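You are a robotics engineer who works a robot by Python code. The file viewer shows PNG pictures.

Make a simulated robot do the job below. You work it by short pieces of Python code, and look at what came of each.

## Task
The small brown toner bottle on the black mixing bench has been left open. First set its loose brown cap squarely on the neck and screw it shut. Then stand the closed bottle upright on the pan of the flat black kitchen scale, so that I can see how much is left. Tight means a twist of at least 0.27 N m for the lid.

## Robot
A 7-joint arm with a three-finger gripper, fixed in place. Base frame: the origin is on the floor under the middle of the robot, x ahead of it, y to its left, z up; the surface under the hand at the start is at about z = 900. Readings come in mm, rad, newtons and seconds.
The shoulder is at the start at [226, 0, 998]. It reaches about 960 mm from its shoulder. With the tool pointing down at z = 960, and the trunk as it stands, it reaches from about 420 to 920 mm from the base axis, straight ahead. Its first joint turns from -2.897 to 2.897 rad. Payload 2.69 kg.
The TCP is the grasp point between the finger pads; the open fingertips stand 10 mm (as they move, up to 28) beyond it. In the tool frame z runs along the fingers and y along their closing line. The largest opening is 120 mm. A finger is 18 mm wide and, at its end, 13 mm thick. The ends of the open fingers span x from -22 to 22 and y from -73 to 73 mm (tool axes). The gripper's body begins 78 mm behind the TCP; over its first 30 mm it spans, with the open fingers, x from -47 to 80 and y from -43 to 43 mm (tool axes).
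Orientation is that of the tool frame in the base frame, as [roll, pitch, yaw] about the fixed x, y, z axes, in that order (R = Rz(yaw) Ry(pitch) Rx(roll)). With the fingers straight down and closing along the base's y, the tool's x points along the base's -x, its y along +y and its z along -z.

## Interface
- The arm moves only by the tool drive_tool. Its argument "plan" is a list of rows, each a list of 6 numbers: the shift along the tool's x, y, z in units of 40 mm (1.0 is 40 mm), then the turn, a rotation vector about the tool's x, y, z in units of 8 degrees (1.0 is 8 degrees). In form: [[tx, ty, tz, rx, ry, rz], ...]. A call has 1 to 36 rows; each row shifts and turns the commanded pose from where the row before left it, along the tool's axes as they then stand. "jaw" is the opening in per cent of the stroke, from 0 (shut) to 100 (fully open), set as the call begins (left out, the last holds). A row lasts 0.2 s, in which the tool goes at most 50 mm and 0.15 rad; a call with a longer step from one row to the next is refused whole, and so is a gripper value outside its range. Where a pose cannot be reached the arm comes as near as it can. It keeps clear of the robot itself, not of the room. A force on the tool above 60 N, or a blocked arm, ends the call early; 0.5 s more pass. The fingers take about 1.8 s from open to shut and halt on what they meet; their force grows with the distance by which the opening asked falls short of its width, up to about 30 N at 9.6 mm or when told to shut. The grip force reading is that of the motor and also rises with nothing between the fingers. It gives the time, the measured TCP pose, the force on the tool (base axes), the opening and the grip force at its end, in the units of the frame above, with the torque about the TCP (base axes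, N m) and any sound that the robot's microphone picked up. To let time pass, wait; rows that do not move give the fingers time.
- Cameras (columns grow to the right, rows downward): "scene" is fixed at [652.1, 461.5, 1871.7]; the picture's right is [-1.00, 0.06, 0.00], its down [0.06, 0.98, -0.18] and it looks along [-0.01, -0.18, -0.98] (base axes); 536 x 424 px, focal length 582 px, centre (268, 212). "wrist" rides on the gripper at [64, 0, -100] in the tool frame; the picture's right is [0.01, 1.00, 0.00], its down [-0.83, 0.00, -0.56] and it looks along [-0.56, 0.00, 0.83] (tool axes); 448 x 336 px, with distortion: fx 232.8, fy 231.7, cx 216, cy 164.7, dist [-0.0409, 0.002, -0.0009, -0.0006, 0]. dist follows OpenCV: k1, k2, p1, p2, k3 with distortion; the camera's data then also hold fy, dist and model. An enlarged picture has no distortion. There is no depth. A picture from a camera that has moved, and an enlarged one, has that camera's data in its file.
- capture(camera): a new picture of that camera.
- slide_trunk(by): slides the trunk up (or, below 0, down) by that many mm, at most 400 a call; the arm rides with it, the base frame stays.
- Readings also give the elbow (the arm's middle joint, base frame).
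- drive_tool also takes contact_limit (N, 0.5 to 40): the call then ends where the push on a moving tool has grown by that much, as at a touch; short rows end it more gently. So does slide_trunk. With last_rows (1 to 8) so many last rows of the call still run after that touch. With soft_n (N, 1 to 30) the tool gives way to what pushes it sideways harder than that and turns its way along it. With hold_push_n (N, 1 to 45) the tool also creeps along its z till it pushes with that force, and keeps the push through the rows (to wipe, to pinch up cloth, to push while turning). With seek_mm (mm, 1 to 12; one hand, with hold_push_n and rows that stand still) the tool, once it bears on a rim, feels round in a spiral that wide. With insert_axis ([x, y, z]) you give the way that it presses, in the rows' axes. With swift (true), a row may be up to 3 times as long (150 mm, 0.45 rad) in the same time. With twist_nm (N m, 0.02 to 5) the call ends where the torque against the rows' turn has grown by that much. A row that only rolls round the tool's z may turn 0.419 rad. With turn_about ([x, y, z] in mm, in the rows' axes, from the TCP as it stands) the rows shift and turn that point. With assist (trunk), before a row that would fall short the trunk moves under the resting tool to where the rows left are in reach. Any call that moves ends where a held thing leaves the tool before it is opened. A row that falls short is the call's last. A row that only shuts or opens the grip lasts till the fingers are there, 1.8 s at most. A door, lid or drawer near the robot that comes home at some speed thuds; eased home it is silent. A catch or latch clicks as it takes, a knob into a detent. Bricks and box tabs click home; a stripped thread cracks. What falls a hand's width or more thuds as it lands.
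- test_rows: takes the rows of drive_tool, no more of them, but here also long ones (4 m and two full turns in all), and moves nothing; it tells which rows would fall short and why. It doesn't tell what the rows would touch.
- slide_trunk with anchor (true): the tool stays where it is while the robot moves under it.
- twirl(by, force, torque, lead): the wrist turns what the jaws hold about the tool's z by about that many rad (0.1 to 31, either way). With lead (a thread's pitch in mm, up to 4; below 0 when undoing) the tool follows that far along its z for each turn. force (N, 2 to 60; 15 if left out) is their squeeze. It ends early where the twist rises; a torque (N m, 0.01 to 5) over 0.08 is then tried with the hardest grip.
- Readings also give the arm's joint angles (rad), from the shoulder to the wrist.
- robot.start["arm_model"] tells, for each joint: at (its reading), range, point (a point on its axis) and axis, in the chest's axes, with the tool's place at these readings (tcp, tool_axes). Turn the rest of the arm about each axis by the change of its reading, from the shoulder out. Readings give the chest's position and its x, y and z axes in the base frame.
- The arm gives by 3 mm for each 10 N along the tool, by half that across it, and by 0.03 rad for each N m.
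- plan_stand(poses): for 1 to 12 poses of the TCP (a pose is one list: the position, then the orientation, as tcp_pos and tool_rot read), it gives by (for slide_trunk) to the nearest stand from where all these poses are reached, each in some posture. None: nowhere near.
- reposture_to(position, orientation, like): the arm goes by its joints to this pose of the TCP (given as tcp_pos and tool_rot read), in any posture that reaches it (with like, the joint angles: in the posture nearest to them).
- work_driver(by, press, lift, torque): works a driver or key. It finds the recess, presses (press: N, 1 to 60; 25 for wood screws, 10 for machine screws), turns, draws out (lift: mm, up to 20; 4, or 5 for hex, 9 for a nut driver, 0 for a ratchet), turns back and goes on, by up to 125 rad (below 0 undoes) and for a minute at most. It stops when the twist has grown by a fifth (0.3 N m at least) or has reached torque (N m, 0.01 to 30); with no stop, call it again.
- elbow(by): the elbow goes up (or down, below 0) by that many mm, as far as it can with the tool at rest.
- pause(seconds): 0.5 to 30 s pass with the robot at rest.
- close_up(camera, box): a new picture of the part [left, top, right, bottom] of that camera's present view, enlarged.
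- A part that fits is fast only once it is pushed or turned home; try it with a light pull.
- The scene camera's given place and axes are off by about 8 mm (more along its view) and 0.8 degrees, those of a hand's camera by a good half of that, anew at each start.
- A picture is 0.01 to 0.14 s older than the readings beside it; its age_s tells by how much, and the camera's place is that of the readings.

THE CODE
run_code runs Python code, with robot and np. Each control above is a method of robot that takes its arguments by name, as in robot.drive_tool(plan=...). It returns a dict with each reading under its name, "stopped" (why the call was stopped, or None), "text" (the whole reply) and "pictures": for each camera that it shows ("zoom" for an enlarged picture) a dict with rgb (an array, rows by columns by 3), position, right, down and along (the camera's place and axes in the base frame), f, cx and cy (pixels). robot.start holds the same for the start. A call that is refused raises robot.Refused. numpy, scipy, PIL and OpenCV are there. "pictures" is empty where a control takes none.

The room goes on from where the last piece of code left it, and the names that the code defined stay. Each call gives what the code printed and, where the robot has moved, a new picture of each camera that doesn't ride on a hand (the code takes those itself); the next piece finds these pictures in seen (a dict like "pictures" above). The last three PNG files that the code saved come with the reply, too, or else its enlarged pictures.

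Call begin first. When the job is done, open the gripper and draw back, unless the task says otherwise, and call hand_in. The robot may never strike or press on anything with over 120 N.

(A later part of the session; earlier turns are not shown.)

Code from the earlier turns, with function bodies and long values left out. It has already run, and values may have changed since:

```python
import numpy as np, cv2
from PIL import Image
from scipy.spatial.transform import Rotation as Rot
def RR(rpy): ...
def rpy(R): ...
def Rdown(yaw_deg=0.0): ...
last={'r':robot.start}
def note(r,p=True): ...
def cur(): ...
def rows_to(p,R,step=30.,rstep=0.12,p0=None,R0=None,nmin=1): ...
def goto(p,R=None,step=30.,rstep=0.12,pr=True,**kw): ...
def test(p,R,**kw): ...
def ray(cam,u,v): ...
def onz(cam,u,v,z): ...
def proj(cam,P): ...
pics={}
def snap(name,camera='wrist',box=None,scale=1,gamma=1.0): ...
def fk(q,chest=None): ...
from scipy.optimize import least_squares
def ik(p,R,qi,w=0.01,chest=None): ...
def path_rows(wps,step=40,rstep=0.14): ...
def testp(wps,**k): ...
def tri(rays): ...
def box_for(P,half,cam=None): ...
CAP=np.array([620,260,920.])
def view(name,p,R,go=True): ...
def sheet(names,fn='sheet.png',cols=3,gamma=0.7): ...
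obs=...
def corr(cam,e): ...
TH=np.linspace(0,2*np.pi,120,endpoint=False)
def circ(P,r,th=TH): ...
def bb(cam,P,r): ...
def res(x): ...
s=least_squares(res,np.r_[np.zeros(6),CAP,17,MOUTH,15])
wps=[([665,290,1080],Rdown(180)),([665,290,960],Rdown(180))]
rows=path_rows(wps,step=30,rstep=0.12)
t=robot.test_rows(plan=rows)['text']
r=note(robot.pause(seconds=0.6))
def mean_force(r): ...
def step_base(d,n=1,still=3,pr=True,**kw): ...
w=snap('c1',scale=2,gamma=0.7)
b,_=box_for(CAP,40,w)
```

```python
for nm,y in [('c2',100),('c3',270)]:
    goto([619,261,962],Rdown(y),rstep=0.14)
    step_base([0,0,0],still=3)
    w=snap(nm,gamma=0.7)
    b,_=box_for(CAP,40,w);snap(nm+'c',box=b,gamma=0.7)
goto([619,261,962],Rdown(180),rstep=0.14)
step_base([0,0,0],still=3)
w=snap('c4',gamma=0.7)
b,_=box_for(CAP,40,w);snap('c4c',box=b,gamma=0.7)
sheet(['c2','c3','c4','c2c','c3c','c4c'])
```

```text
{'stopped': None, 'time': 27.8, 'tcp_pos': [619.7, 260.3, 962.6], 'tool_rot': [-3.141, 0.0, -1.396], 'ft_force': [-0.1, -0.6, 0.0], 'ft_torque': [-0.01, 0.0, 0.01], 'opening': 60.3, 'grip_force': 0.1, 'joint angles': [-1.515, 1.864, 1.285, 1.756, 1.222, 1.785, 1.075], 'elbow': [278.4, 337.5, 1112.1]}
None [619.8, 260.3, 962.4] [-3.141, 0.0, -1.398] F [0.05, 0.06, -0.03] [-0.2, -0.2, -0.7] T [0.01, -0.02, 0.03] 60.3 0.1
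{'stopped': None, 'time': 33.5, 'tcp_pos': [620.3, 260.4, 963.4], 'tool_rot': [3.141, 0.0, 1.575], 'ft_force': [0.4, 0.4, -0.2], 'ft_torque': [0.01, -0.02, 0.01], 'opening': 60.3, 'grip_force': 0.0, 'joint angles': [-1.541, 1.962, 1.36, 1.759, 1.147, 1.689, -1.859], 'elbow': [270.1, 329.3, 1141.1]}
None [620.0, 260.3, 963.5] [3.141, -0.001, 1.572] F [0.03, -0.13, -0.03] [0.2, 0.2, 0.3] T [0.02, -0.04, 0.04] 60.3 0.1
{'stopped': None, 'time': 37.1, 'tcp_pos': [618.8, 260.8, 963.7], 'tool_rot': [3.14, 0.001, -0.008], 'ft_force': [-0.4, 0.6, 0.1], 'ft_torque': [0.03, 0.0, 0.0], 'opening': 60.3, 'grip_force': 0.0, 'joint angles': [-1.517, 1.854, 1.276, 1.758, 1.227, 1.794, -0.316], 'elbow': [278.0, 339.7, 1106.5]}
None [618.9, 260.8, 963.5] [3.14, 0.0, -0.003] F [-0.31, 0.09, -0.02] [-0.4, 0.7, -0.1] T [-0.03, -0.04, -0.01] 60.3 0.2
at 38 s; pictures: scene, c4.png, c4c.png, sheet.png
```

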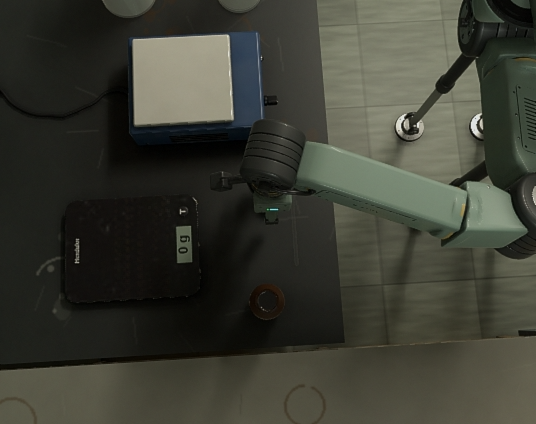

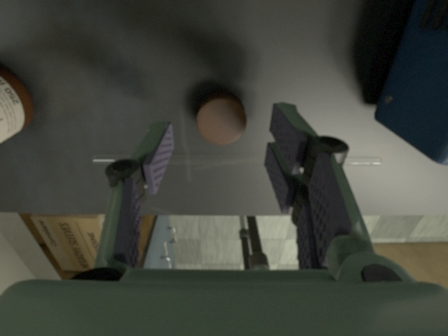

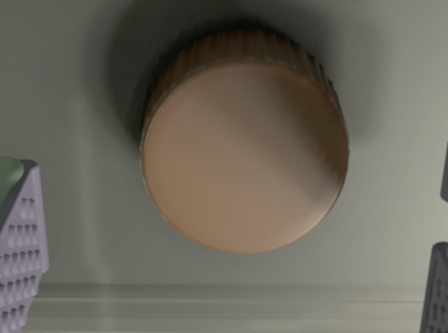

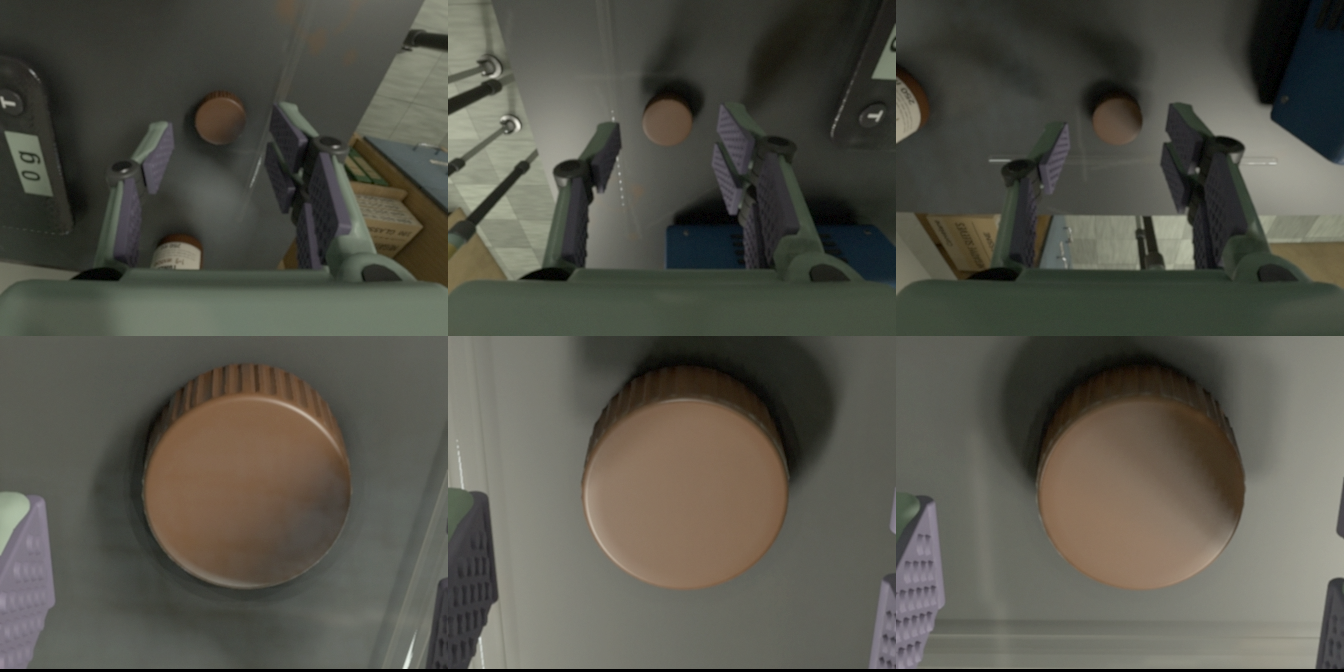

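```python
obs['c'].update({'c1c':(132,341,55,250),'c2c':(143,351,57,252),'c3c':(134,341,61,253),'c4c':(141,349,59,253)})
s=least_squares(res,s.x);print(np.round(s.x,3).tolist());print(np.round(s.fun[6:].reshape(-1,4)*0.6,2))
print(np.round(np.sqrt(np.diag(np.linalg.inv(s.jac.T@s.jac))),3))
E=s.x[:6];CAP=s.x[6:9].copy();RC=s.x[9];MOUTH=s.x[10:13].copy();RM=s.x[13]
def overlay(name,circles,fn=None,scale=2,gamma=0.7,e=None):
    c=corr(pics[name],E if e is None else e);a=(255*(c['rgb']/255.)**gamma).astype(np.uint8)
    a=cv2.resize(a,None,fx=scale,fy=scale,interpolation=cv2.INTER_CUBIC)
    for P,r,col in circles:
        for u,v in proj(c,circ(P,r,TH[::2])):
            if abs(u)<5000 and abs(v)<5000: cv2.circle(a,(int((u+.5)*scale),int((v+.5)*scale)),1,col,-1)
    if fn: Image.fromarray(a).save(fn)
    return a
a=overlay('c2c',[(CAP,RC,(0,255,0)),([CAP[0],CAP[1],900.5],RC,(255,0,0))])
b=overlay('a2m',[(MOUTH,RM,(0,255,0)),(MOUTH-[0,0,17],18.5,(255,0,0))])
c=overlay('a1b',[(MOUTH,RM,(0,255,0)),(MOUTH-[0,0,17],18.5,(255,0,0)),([MOUTH[0],MOUTH[1],900.5],27,(0,0,255))])
d=overlay('a3m',[(MOUTH,RM,(0,255,0)),(MOUTH-[0,0,17],18.5,(255,0,0))])
Image.fromarray(np.vstack([np.hstack([a,b]),np.hstack([c,d])])).save('o.png')
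```

```text
[-3.161, 0.007, -2.887, 0.003, 0.003, -0.008, 619.279, 260.243, 913.669, 17.482, 632.96, 427.724, 1018.23, 14.973]
[[-0.18 -0.13 -0.45 -0.06]
 [-0.79 -0.8   0.56  0.11]
 [ 1.73  1.51 -0.86 -0.4 ]
 [-0.78 -0.85 -0.07 -0.12]
 [ 0.77  0.79  0.92  0.8 ]
 [-0.07  0.05  0.03  0.07]
 [ 0.36  0.13 -0.5  -0.45]
 [-0.85 -0.79  0.14  0.27]
 [-0.02  0.21  0.14  0.32]
 [-0.48 -0.59  0.24  0.43]
 [ 0.78  0.88 -0.51 -0.28]
 [-0.3  -0.62  0.05 -0.31]]
[4.980e-01 2.248e+00 3.320e+00 2.000e-03 2.000e-03 3.000e-03 2.050e-01
 2.090e-01 4.069e+00 1.280e-01 3.320e-01 4.010e-01 4.022e+00 1.580e-01]
at 38 s; pictures: o.png
```

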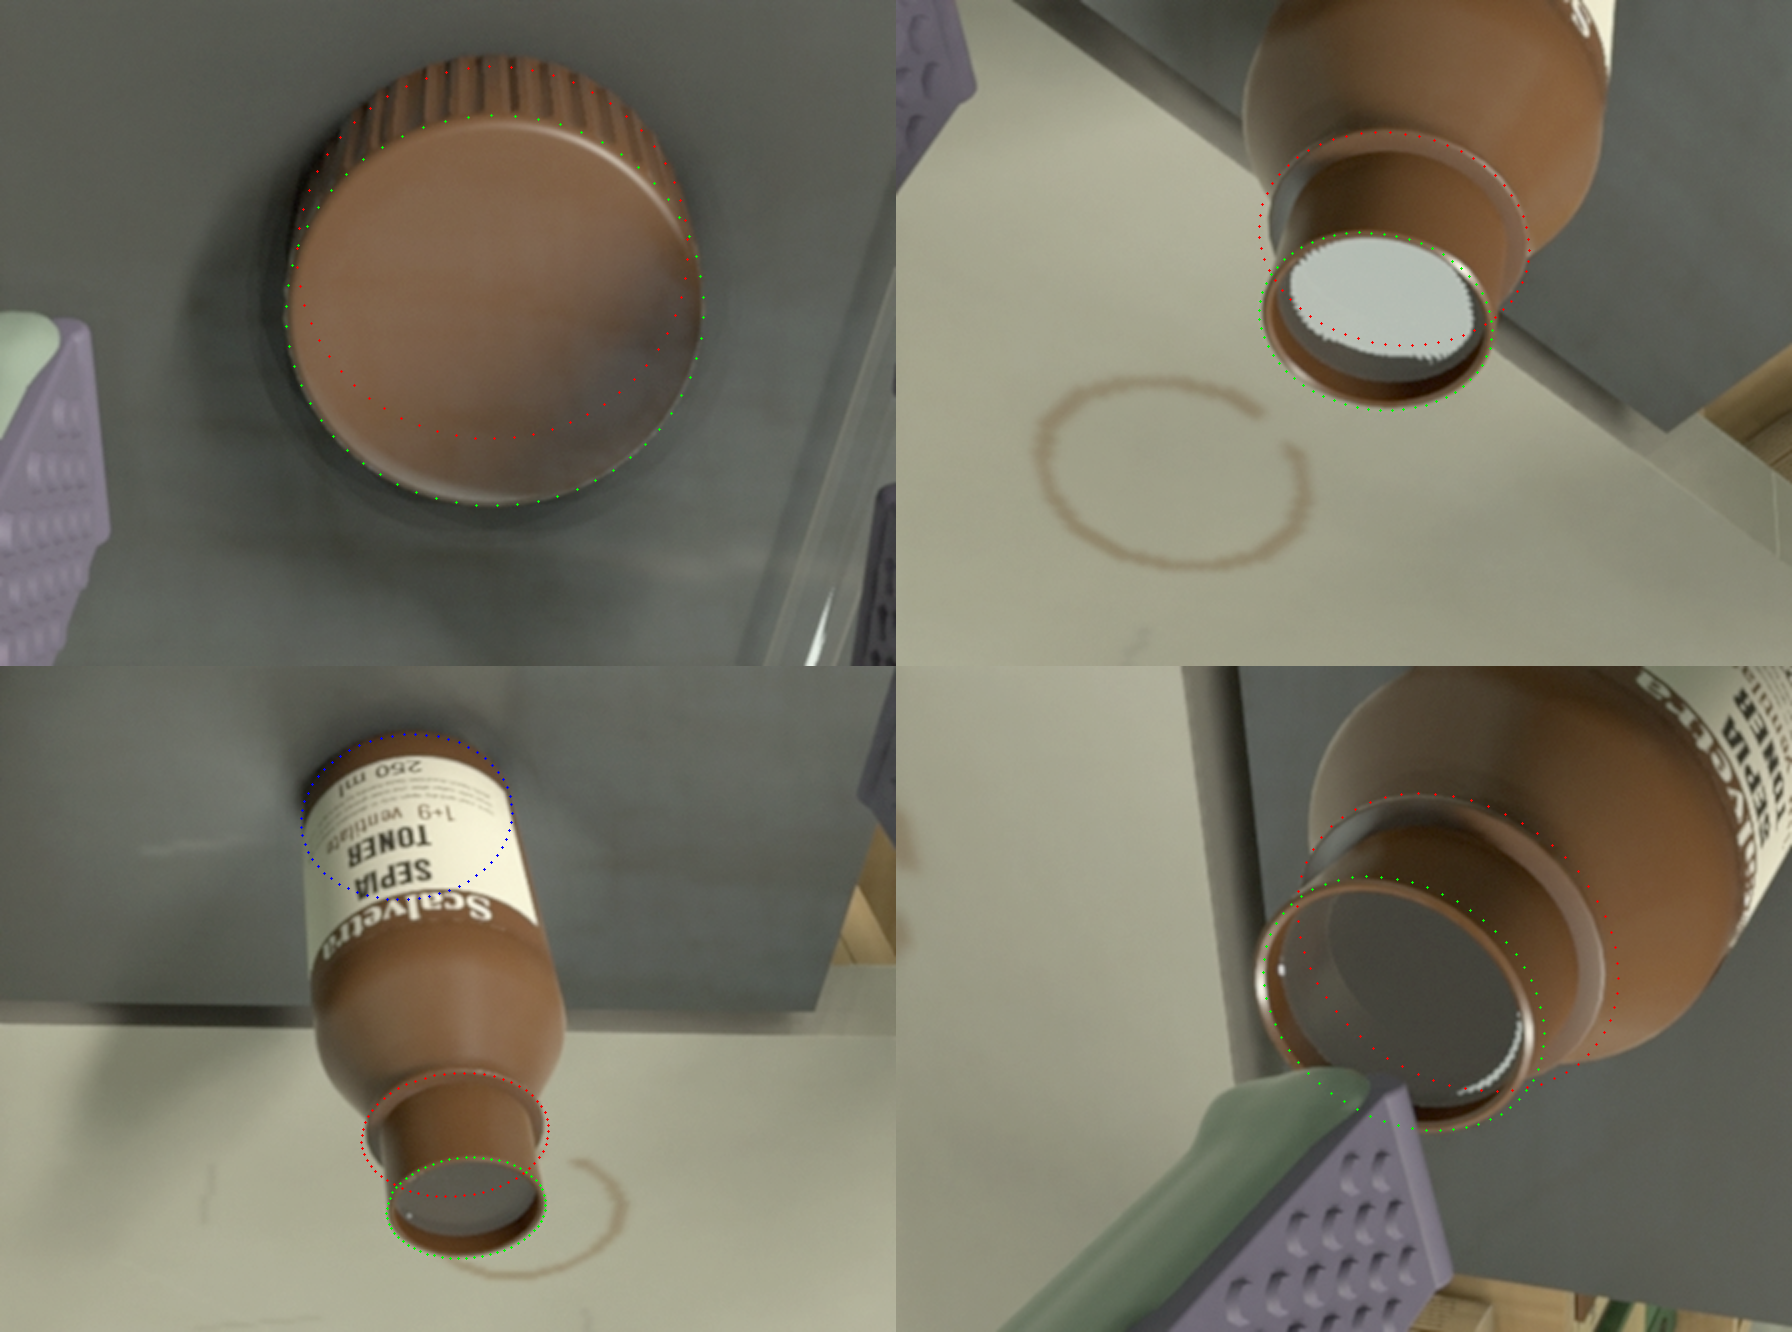

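```python
goto([619.3,260.3,940],Rdown(180),step=8,jaw=42)
step_base([0,0,0])
goto([619.3,260.3,931.3],Rdown(180),step=2,contact_limit=4)
step_base([0,0,0])
w=snap('d1',scale=2,gamma=0.7)
snap('d1c',box=[150,85,290,190],gamma=0.7)
def ellipse_pos(name,b,r,P0,fixz=None):
    c=corr(pics[name],E)
    if fixz is None: s=least_squares(lambda P:bb(c,P,r)-b,P0);P=s.x
    else: s=least_squares(lambda P:bb(c,np.r_[P,fixz],r)-b,P0[:2]);P=np.r_[s.x,fixz]
    p,R=pics[name]['tcp'];return P,R.T@(P-p),s.fun
overlay('d1c',[(CAP,RC,(0,255,0))],'o.png')
```

```text
{'stopped': None, 'time': 39.0, 'tcp_pos': [620.7, 261.4, 939.4], 'tool_rot': [3.14, 0.0, -0.003], 'ft_force': [0.2, 0.6, -0.6], 'ft_torque': [0.0, 0.01, -0.03], 'opening': 50.0, 'grip_force': 0.1, 'joint angles': [-1.524, 1.824, 1.307, 1.792, 1.258, 1.763, -0.328], 'elbow': [276.3, 344.8, 1095.1]}
None [620.7, 261.4, 939.6] [3.14, 0.0, -0.003] F [0.09, -0.06, -0.21] [-0.1, -0.1, 0.6] T [-0.01, -0.03, -0.02] 50.0 0.0
{'stopped': None, 'time': 41.3, 'tcp_pos': [617.7, 259.7, 930.6], 'tool_rot': [-3.134, -0.003, 0.002], 'ft_force': [0.3, -0.1, -0.7], 'ft_torque': [0.0, -0.01, 0.06], 'opening': 50.0, 'grip_force': 0.1, 'joint angles': [-1.529, 1.817, 1.319, 1.815, 1.272, 1.749, -0.347], 'elbow': [275.9, 345.8, 1091.3]}
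None [618.0, 259.6, 930.5] [-3.134, -0.002, 0.005] F [-0.32, -0.3, 0.05] [0.4, 0.0, 0.7] T [-0.01, 0.03, -0.01] 50.0 0.0
at 42 s; pictures: scene, d1.png, d1c.png, o.png
```

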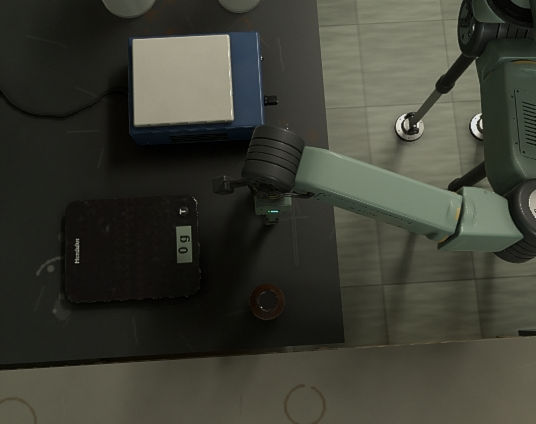

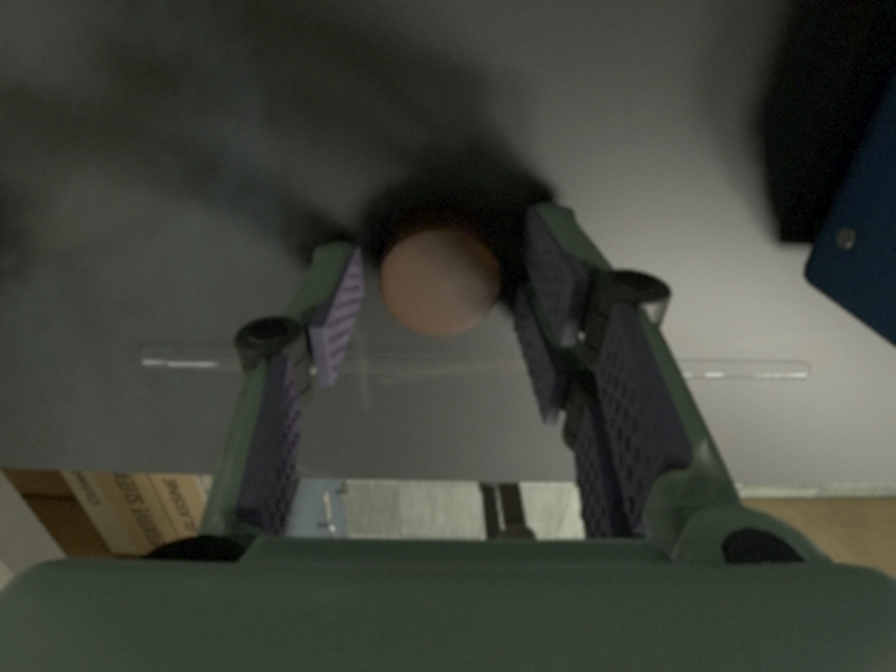

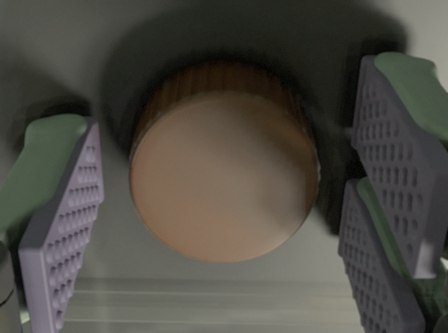

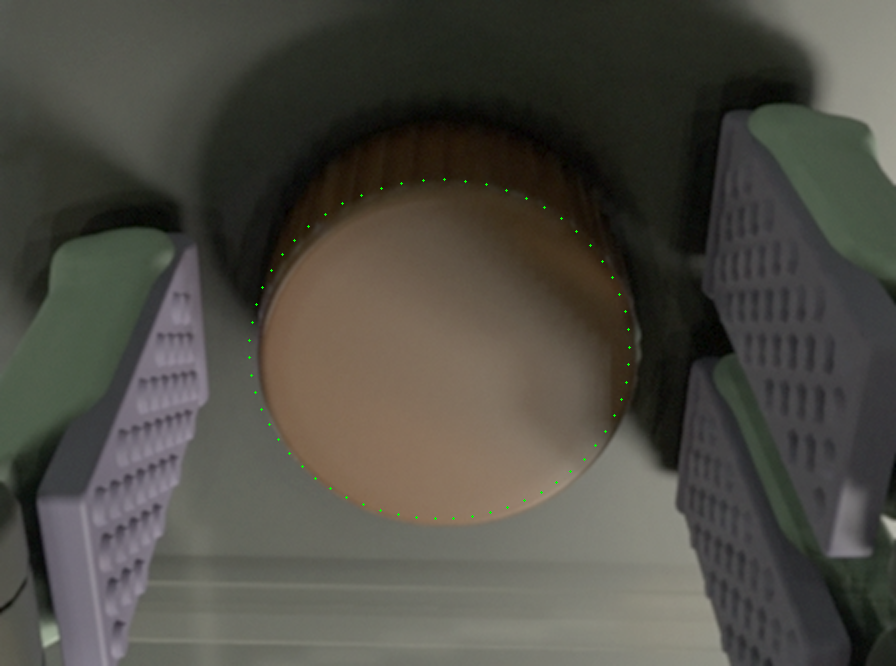

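```python
c=corr(pics['d1c'],E);p,R=pics['d1c']['tcp']
def toolray(name,u,v):
    c=corr(pics[name],E);p,R=pics[name]['tcp'];o,d=ray(c,u,v);return R.T@(o-p),R.T@d
for (u,v,lab) in [(196,240,'single near'),(208,400,'single far'),(724,114,'pair1 near'),(703,290,'pair1 far'),(694,362,'pair2 near'),(677,510,'pair2 far')]:
    o,d=toolray('d1c',u/2-.5,v/2-.5)
    print(lab,[np.round(o+d*(z-o[2])/d[2],1).tolist() for z in (27,30,33)])
print(o)
print(ellipse_pos('d1c',np.array([129.5,319,90.5,262]),RC,CAP))
print(ellipse_pos('d1c',np.array([129.5,319,90.5,262]),RC,CAP,CAP[2]))
```

```text
single near [[8.6, -23.7, 27.0], [7.3, -24.2, 30.0], [6.0, -24.7, 33.0]]
single far [[-8.8, -23.8, 27.0], [-10.5, -24.2, 30.0], [-12.2, -24.7, 33.0]]
pair1 near [[21.4, 25.0, 27.0], [20.4, 25.6, 30.0], [19.4, 26.3, 33.0]]
pair1 far [[4.0, 25.1, 27.0], [2.6, 25.8, 30.0], [1.2, 26.4, 33.0]]
pair2 near [[-3.9, 25.2, 27.0], [-5.5, 25.8, 30.0], [-7.1, 26.5, 33.0]]
pair2 far [[-21.7, 25.4, 27.0], [-23.7, 26.1, 30.0], [-25.7, 26.7, 33.0]]
[  64.5841519    -3.02148994 -102.47003818]
(array([619.25789715, 259.34961541, 914.42293491]), array([ 1.22447289,  0.37874878, 16.07713392]), array([-0.75209356,  0.75017897,  0.78842051, -0.91105001]))
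(array([618.89741533, 259.33224897, 913.66866245]), array([ 0.86240092,  0.40003354, 16.83054385]), array([-0.15983835,  0.16128248,  1.18158016, -1.5447756 ]))
at 42 s; pictures: none, as the robot has not moved
```

```python
goto([619.0,259.6,930.8],Rdown(180),step=2)
step_base([0,0,0])
snap('d2c',box=[150,85,290,190],gamma=0.7)
overlay('d2c',[(CAP,RC,(0,255,0))],'o.png');
```

```text
{'stopped': None, 'time': 42.7, 'tcp_pos': [619.0, 258.7, 931.7], 'tool_rot': [3.139, 0.0, -0.005], 'ft_force': [0.1, 0.6, -0.3], 'ft_torque': [0.01, 0.03, 0.02], 'opening': 50.0, 'grip_force': 0.2, 'joint angles': [-1.525, 1.813, 1.318, 1.806, 1.269, 1.751, -0.335], 'elbow': [275.8, 347.4, 1092.9]}
None [619.0, 258.6, 931.8] [3.141, -0.001, -0.004] F [-0.01, 0.23, 0.1] [-0.8, 0.9, -0.5] T [-0.02, -0.01, -0.02] 50.0 0.1
at 44 s; pictures: scene, d2c.png, o.png
```

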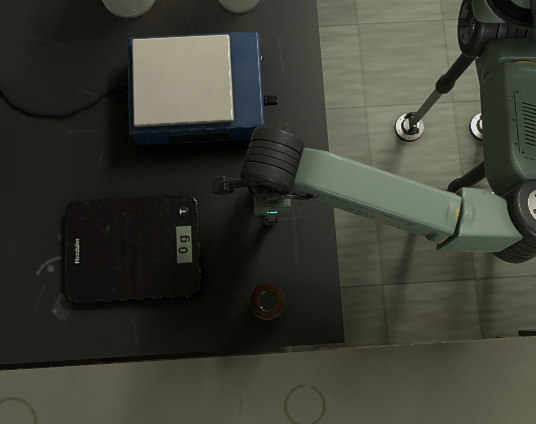

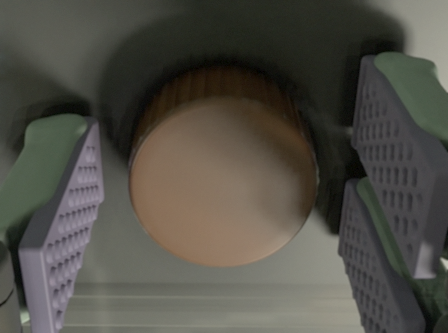

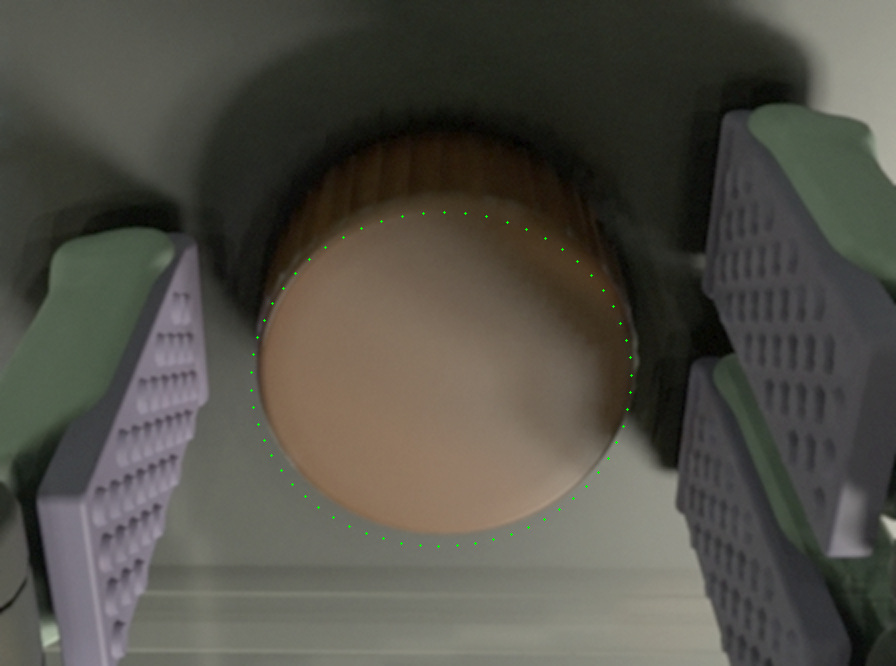

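```python
L=[];Bs=[]
for n,c in pics.items():
    if n.startswith('s_') or 'dist' not in c: continue
    p,R=c['tcp'];L.append(R.T@(c['position']-p));Bs.append(R.T@np.c_[c['right'],c['down'],c['along']])
L=np.array(L);print(np.round(L,1));print(L.mean(0),L.std(0))
Bm=Rot.from_matrix(np.array(Bs)).mean();print(np.round(Bm.as_matrix(),4));print(np.round((Bm.inv()*Rot.from_matrix(np.array(Bs))).as_rotvec(),4))
CT={'position':L.mean(0),'right':Bm.as_matrix()[:,0],'down':Bm.as_matrix()[:,1],'along':Bm.as_matrix()[:,2]}
def toolcam(name):
    c={k:v for k,v in pics[name].items()};c.update(CT);return corr(c,E)
def fit_tool(name,b,r,P0,fixz=None):
    c=toolcam(name);b=np.array(b,float)
    if fixz is None: s=least_squares(lambda P:bb(c,P,r)-b,P0);P=s.x
    else: s=least_squares(lambda P:bb(c,np.r_[P,fixz],r)-b,P0[:2]);P=np.r_[s.x,fixz]
    return np.round(P,2),np.round(s.fun,1)
print(fit_tool('d1c',[129.5,319,90.5,262],RC,[0,0,16.]))
print(fit_tool('d2c',[128.5,318,96,266],RC,[0,0,16.]))
for (u,v,lab) in [(196,240,'single near'),(208,400,'single far'),(724,114,'pair1 near'),(703,290,'pair1 far'),(694,362,'pair2 near'),(677,510,'pair2 far')]:
    print(lab,np.round(onz(toolcam('d2c'),u/2-.5,v/2-.5,27),1))
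```

```text
[[ 6.500e+01  9.000e-01 -9.820e+01]
 [ 6.420e+01  1.300e+00 -9.980e+01]
 [ 6.260e+01 -1.500e+00 -9.890e+01]
 [ 6.430e+01 -2.100e+00 -9.960e+01]
 [ 6.180e+01  9.000e-01 -9.960e+01]
 [ 6.270e+01  1.000e-01 -1.011e+02]
 [ 6.260e+01  9.000e-01 -9.960e+01]
 [ 6.400e+01 -2.000e-01 -1.003e+02]
 [ 6.300e+01 -1.000e-01 -9.890e+01]
 [ 6.390e+01 -8.000e-01 -1.000e+02]
 [ 6.350e+01 -1.000e-01 -9.800e+01]
 [ 6.300e+01  2.000e-01 -1.001e+02]]
[ 6.33738229e+01 -4.07639142e-02 -9.95167880e+01] [0.88345815 0.98014615 0.83743456]
[[ 4.400e-03 -8.310e-01 -5.562e-01]
 [ 1.000e+00  3.900e-03  2.100e-03]
 [ 5.000e-04 -5.562e-01  8.310e-01]]
[[-0.0011  0.0024 -0.0013]
 [-0.0008 -0.0017  0.0005]
 [ 0.0005 -0.0009  0.0008]
 [-0.0036  0.0021 -0.0007]
 [ 0.002  -0.0022 -0.0015]
 [ 0.0005 -0.0021  0.0002]
 [ 0.0007 -0.0011 -0.001 ]
 [ 0.0004 -0.0019 -0.0015]
 [-0.0011  0.001   0.    ]
 [ 0.0022  0.0006 -0.0002]
 [ 0.0011  0.0005  0.0029]
 [-0.0009  0.0031  0.0018]]
(array([ 1.73, -0.25, 16.66]), array([-0.8,  0.8,  0.8, -0.9]))
(array([ 0.87, -0.41, 16.43]), array([-0.6,  0.6,  0.6, -0.7]))
single near [  9.3 -24.3  27. ]
single far [ -8.  -24.3  27. ]
pair1 near [22.1 24.2 27. ]
pair1 far [ 4.8 24.3 27. ]
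pair2 near [-3.  24.4 27. ]
pair2 far [-20.8  24.6  27. ]
at 44 s; pictures: none, as the robot has not moved
```

```python
step_base([0,0,0],still=2,jaw=31)
step_base([0,0,0],still=3,jaw=26)
step_base([0,0,0],still=3,jaw=0)
snap('e1c',box=[150,85,290,190],gamma=0.7)
step_base([0,0,30],n=4)
snap('e2c',box=[150,85,290,190],gamma=0.7)
snap('e2',gamma=0.7)
sheet(['e1c','e2c','e2'])
```

```text
None [619.0, 258.6, 931.8] [3.141, -0.001, -0.004] F [0.05, 0.06, -0.09] [-0.7, -0.2, 0.3] T [-0.02, 0.01, 0.02] 37.0 0.1
None [619.0, 258.6, 931.8] [3.141, -0.001, -0.004] F [-0.2, -0.08, -0.01] [0.6, 0.0, 0.1] T [-0.02, -0.01, 0.0] 35.0 10.0
None [619.0, 258.6, 931.8] [3.141, -0.001, -0.004] F [0.12, 0.06, -0.21] [-0.1, 0.2, -0.1] T [-0.02, 0.02, 0.01] 35.0 28.2
None [619.3, 258.1, 962.4] [3.141, -0.001, -0.004] F [0.05, -0.22, 0.19] [-0.2, -0.6, 0.6] T [0.0, 0.0, 0.01] 35.0 29.3
at 49 s; pictures: scene, e2c.png, e2.png, sheet.png
```

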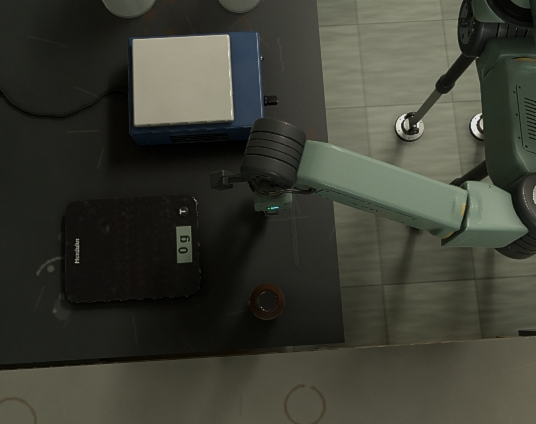

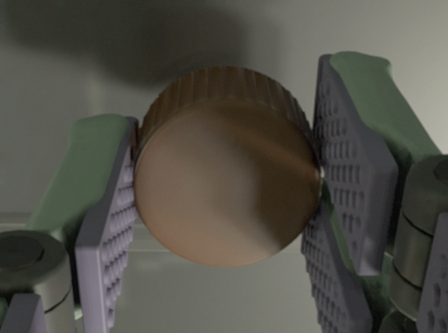

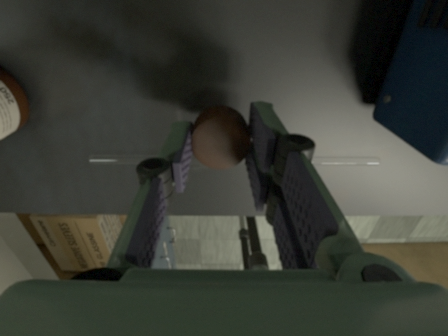

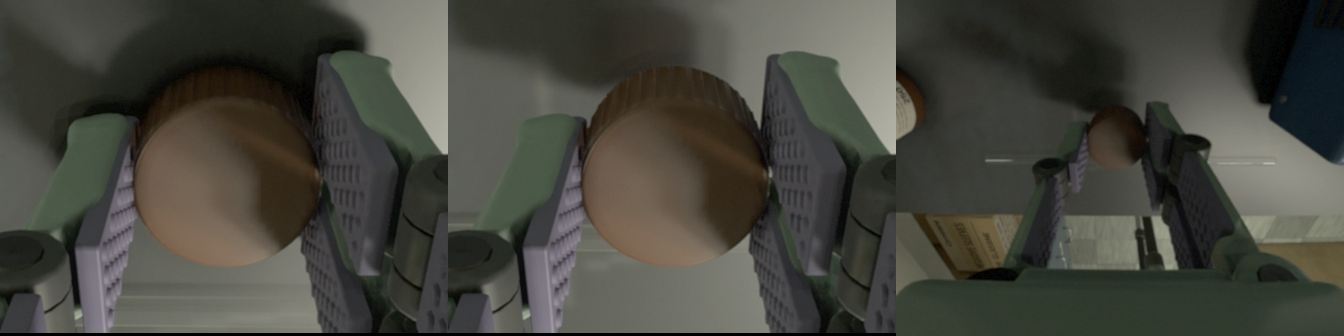

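```python
print(fit_tool('e2c',[133,322,96,266],RC,[0,0,16.]))
wps=[([630,280,1040],Rdown(220)),([645,330,1082],Rdown(265)),([633,427.7,1082],Rdown(335))]
rows=path_rows(wps,step=25,rstep=0.12)
t=robot.test_rows(plan=rows)['text'];print(len(rows),t)
if 'every row' in t:
    note(robot.drive_tool(plan=rows+[[0]*6]*3))
    print(last['r']['text'])
    snap('f1',scale=2,gamma=0.7)
    snap('f1c',box=[140,55,300,175],gamma=0.7)
    overlay('f1c',[(MOUTH,RM,(0,255,0))],'o.png')
```

```text
(array([ 0.79,  0.37, 16.61]), array([-0.7,  0.7,  0.7, -0.8]))
24 every row is in reach
{'stopped': None, 'time': 54.0, 'tcp_pos': [632.2, 430.6, 1080.0], 'tool_rot': [-3.137, -0.001, 2.704], 'ft_force': [0.6, 0.3, 0.6], 'ft_torque': [0.0, 0.02, 0.01], 'opening': 35.0, 'grip_force': 28.6, 'joint angles': [-1.349, 2.026, 1.375, 0.953, 1.283, 1.983, -2.416], 'elbow': [330.2, 306.3, 1163.4]}
time: 54.0
tcp_pos: [632.2, 430.6, 1080.0]
tool_rot: [-3.137, -0.001, 2.704]
ft_force: [0.6, 0.3, 0.6]
mean force: [-0.39, 0.25, 0.13]
ft_torque: [0.0, 0.02, 0.01]
opening: 35.0
grip_force: 28.6
joint angles: [-1.349, 2.026, 1.375, 0.953, 1.283, 1.983, -2.416]
elbow: [330.2, 306.3, 1163.4]
joints allow a turn about the tool's z of: [5.411, -0.175]
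trunk travel left (down, up): [-574.0, 39.0]
chest position: [125.8, 0.7, 997.6]
chest axes: [[1.0, 0.0, 0.0], [0.0, 1.0, 0.0], [0.0, 0.0, 1.0]]
at 54 s; pictures: scene, f1.png, f1c.png, o.png
```

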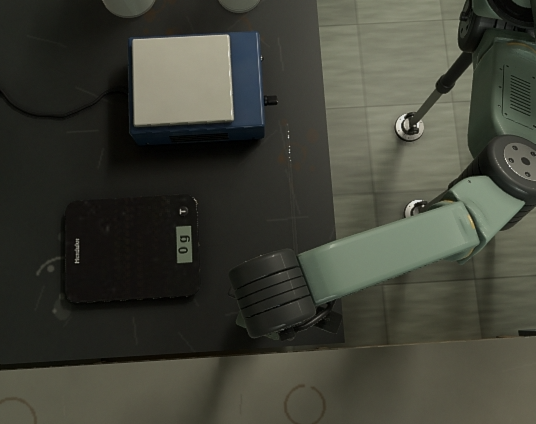

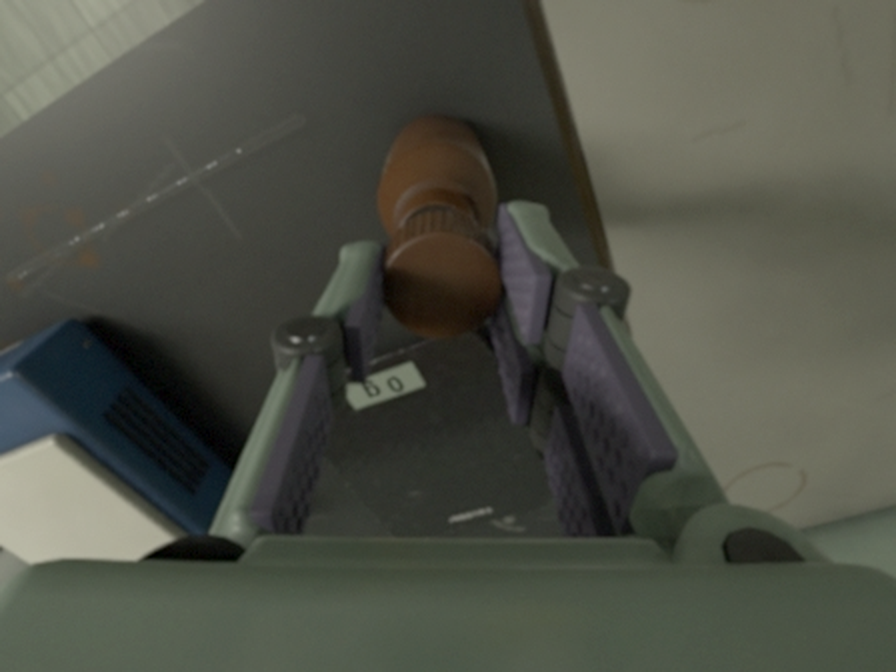

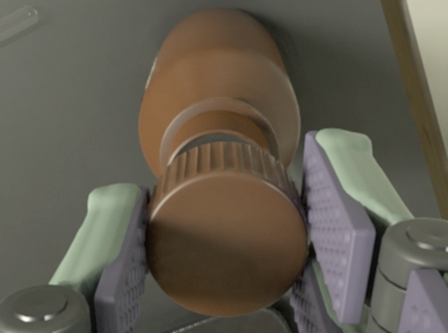

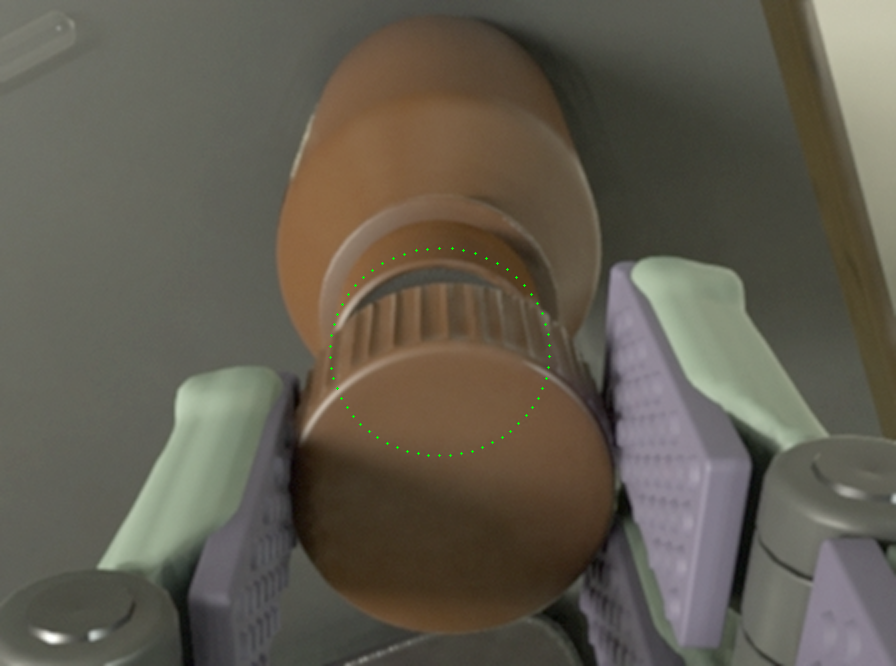

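```python
goto([633.3,427.7,1075],Rdown(335),step=3)
step_base([0,0,0])
snap('f2c',box=[180,80,260,140],gamma=0.7)
def overlay_tool(name,circles,fn=None,scale=2,gamma=0.7):
    c=toolcam(name);a=(255*(c['rgb']/255.)**gamma).astype(np.uint8)
    a=cv2.resize(a,None,fx=scale,fy=scale,interpolation=cv2.INTER_CUBIC)
    for P,r,col in circles:
        for u,v in proj(c,circ(P,r,TH[::2])):
            if abs(u)<5000 and abs(v)<5000: cv2.circle(a,(int((u+.5)*scale),int((v+.5)*scale)),1,col,-1)
    if fn: Image.fromarray(a).save(fn)
    return a
zt=cur()[0][2]-MOUTH[2]
overlay_tool('f2c',[([0.5,0.3,zt],RM,(0,255,0)),([0.5,0.3,zt+17],17.6,(255,0,0)),([0.8,0.37,16.6],RC,(0,255,255)),([0.8,0.37,32.5],RC,(0,0,255))],'o.png',scale=3);
```

```text
{'stopped': None, 'time': 54.8, 'tcp_pos': [634.3, 427.6, 1075.7], 'tool_rot': [-3.137, -0.001, 2.704], 'ft_force': [-0.9, 0.6, -0.2], 'ft_torque': [-0.03, 0.04, 0.0], 'opening': 35.0, 'grip_force': 28.9, 'joint angles': [-1.353, 2.021, 1.374, 0.974, 1.281, 1.974, -2.429], 'elbow': [330.5, 306.3, 1159.2]}
None [634.3, 427.5, 1075.8] [-3.137, -0.001, 2.704] F [-0.09, -0.42, -0.29] [-0.3, 0.5, -0.8] T [-0.03, 0.02, -0.03] 35.0 28.8
at 56 s; pictures: scene, f2c.png, o.png
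```

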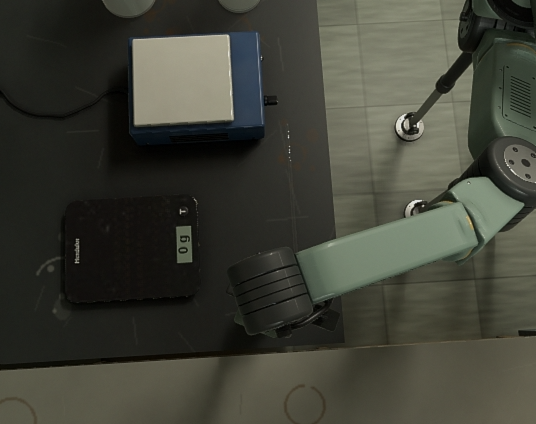

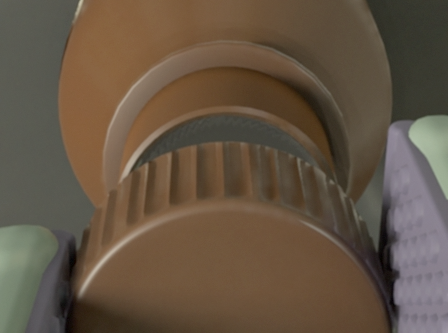

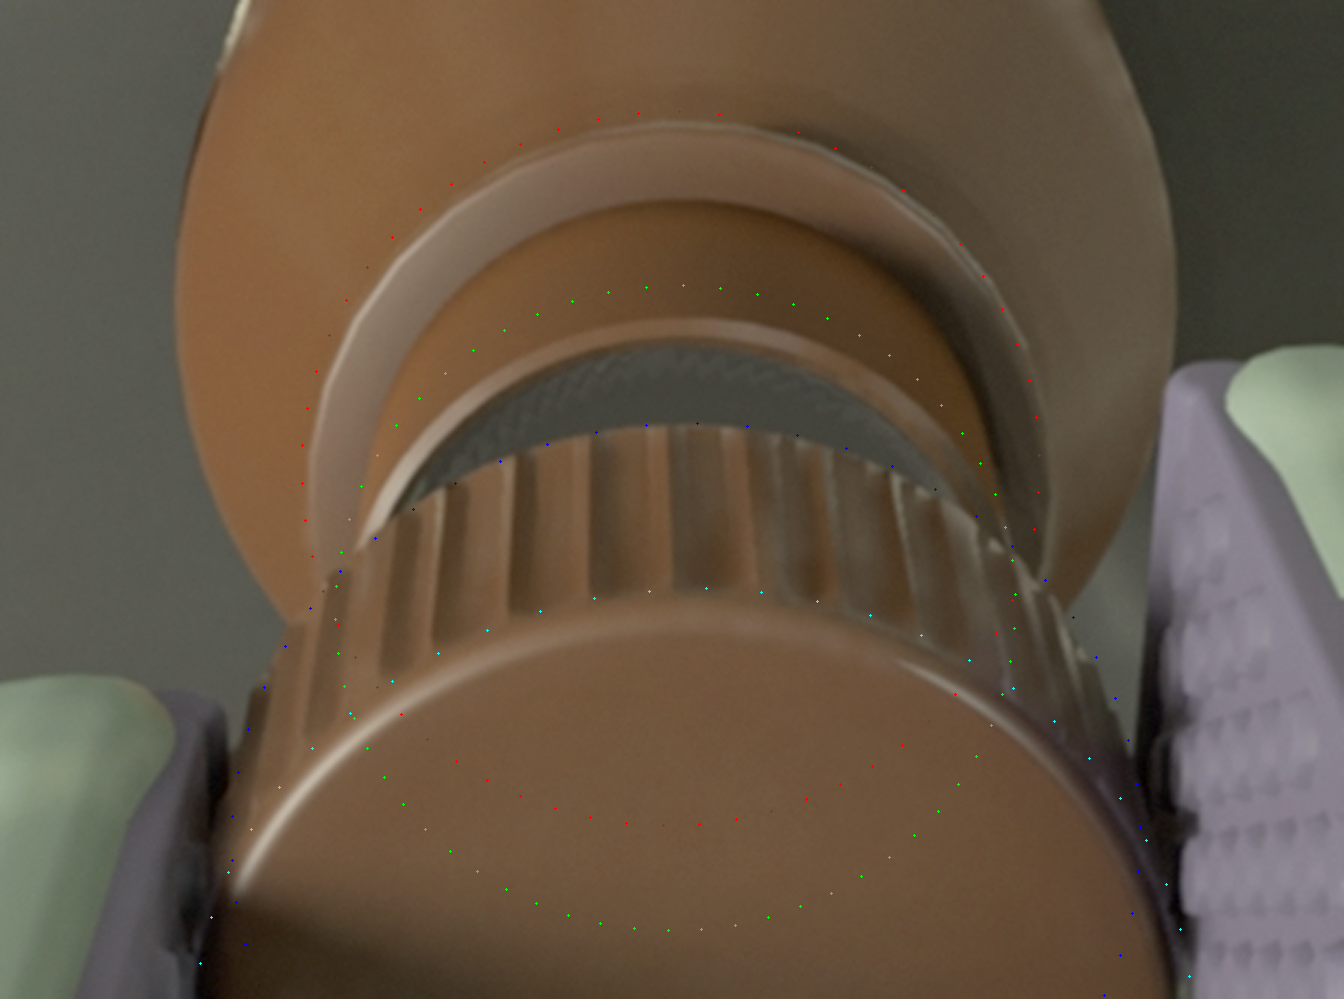

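```python
def spin(deg,per=8.0,still=3,pr=True,dz=0.,**kw):
    n=int(np.ceil(abs(deg)/per))
    r=note(robot.drive_tool(plan=[[0,0,dz/n/40,0,0,deg/n/8]]*n+[[0]*6]*still,**kw),False)
    if pr: print(r['stopped'],r['tcp_pos'],r['tool_rot'],'F',r.get('mean force'),r['ft_force'],'T',r['ft_torque'],r['opening'],r['grip_force'],'q7',r['joint angles'][6])
    return r
def ov(name,fn=None,scale=2,dx=0.5,dy=0.3):
    zt=pics[name]['tcp'][0][2]-MOUTH[2]
    return overlay_tool(name,[([dx,dy,zt],RM,(0,255,0)),([dx,dy,zt+17],17.6,(255,0,0)),([0.8,0.37,16.6],RC,(0,255,255)),([0.8,0.37,32.5],RC,(0,0,255))],fn,scale)
spin(90,per=12);snap('f3c',box=[180,80,260,140],gamma=0.7)
spin(90,per=12);snap('f4c',box=[180,80,260,140],gamma=0.7)
spin(-180,per=12);snap('f5c',box=[180,80,260,140],gamma=0.7)
Image.fromarray(np.vstack([np.hstack([ov('f2c'),ov('f3c')]),np.hstack([ov('f4c'),ov('f5c')])])).save('o.png')
```

```text
None [633.5, 427.6, 1075.4] [-3.14, 0.001, 1.138] F [-0.11, 0.12, -0.36] [-0.4, 0.0, -0.5] T [0.03, -0.02, 0.0] 35.0 28.6 q7 -0.878
None [633.8, 425.9, 1074.6] [-3.139, 0.002, -0.437] F [0.0, 0.33, -0.47] [-0.5, -0.8, 0.6] T [0.01, 0.01, -0.03] 35.0 28.7 q7 0.693
None [633.8, 427.9, 1075.5] [-3.141, -0.004, 2.707] F [0.29, 0.49, -0.24] [-0.3, 0.1, 0.1] T [-0.05, 0.0, -0.04] 35.0 28.7 q7 -2.431
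at 64 s; pictures: scene, f4c.png, f5c.png, o.png
```

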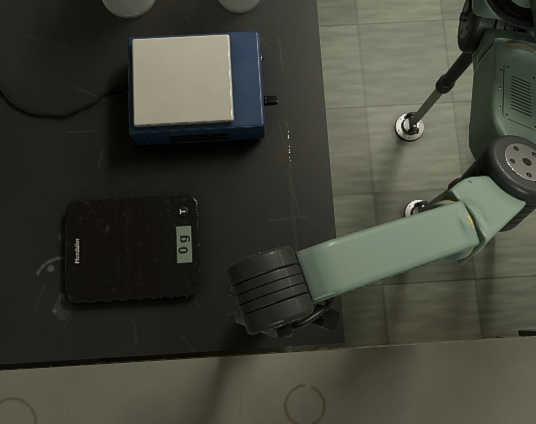

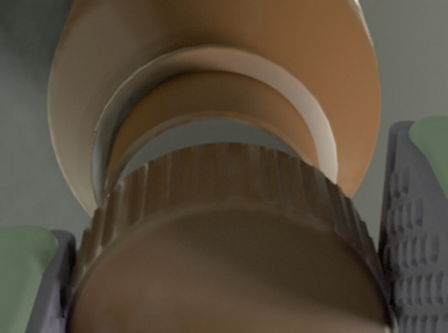

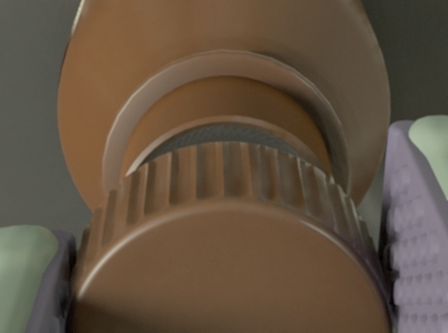

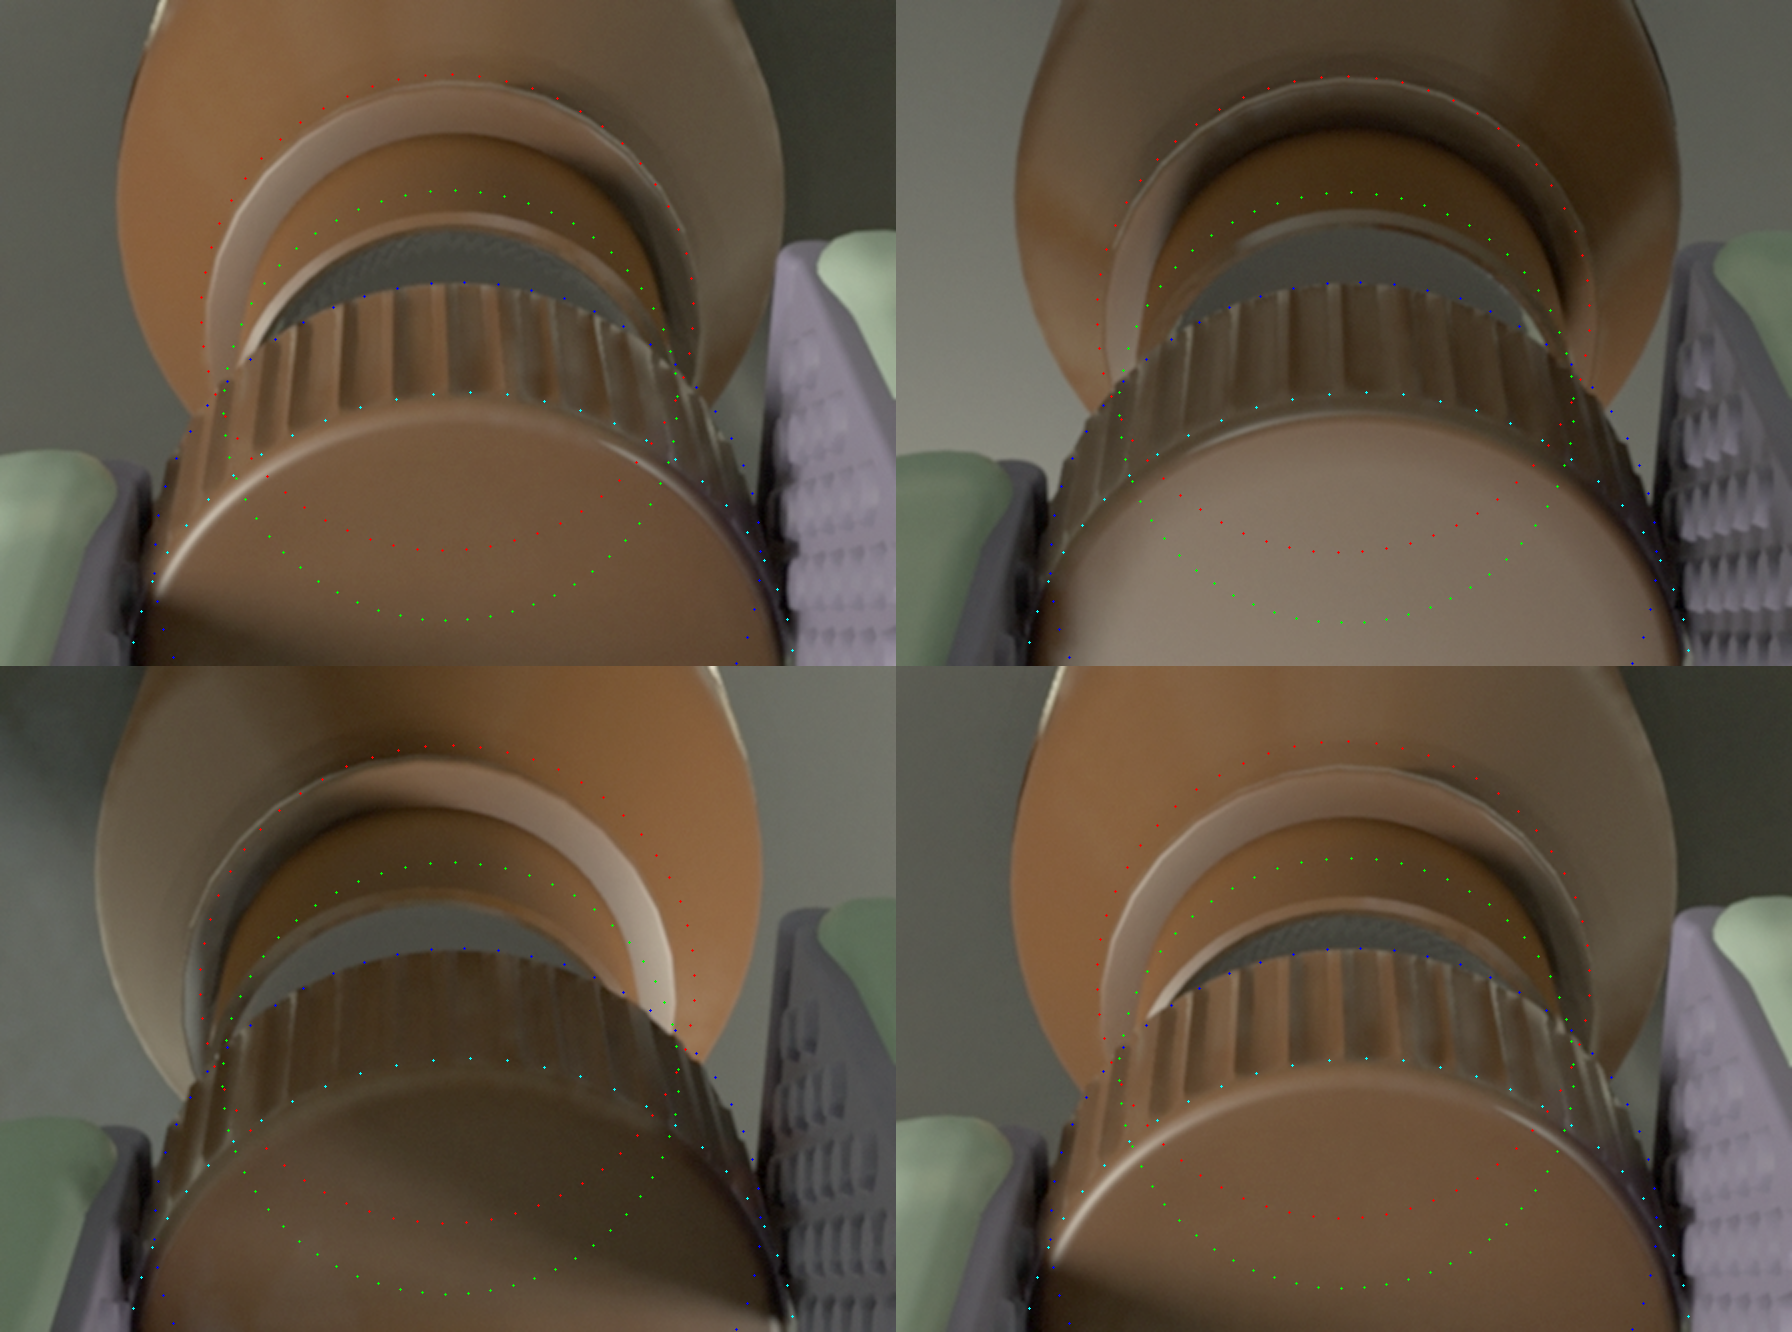

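```python
def step_tool(d,n=1,still=3,pr=True,rot=(0,0,0),**kw):
    t=np.array(d,float)/n/40;w=np.degrees(np.array(rot,float))/8/n
    r=note(robot.drive_tool(plan=[list(map(float,t))+list(map(float,w))]*n+[[0]*6]*still,**kw),False)
    if pr: print(r['stopped'],r['tcp_pos'],r['tool_rot'],'F',r.get('mean force'),r['ft_force'],'T',r['ft_torque'],r['opening'],r['grip_force'])
    return r
step_tool([-0.9,0.3,14],n=7,contact_limit=3)
snap('g1c',box=[180,80,260,140],gamma=0.7)
ov('g1c','o.png',3);
```

```text
None [633.5, 425.6, 1060.8] [-3.14, -0.004, 2.704] F [0.14, 0.01, 0.28] [-0.1, -0.2, -0.4] T [-0.01, -0.02, 0.01] 35.0 28.6
at 66 s; pictures: scene, g1c.png, o.png
```

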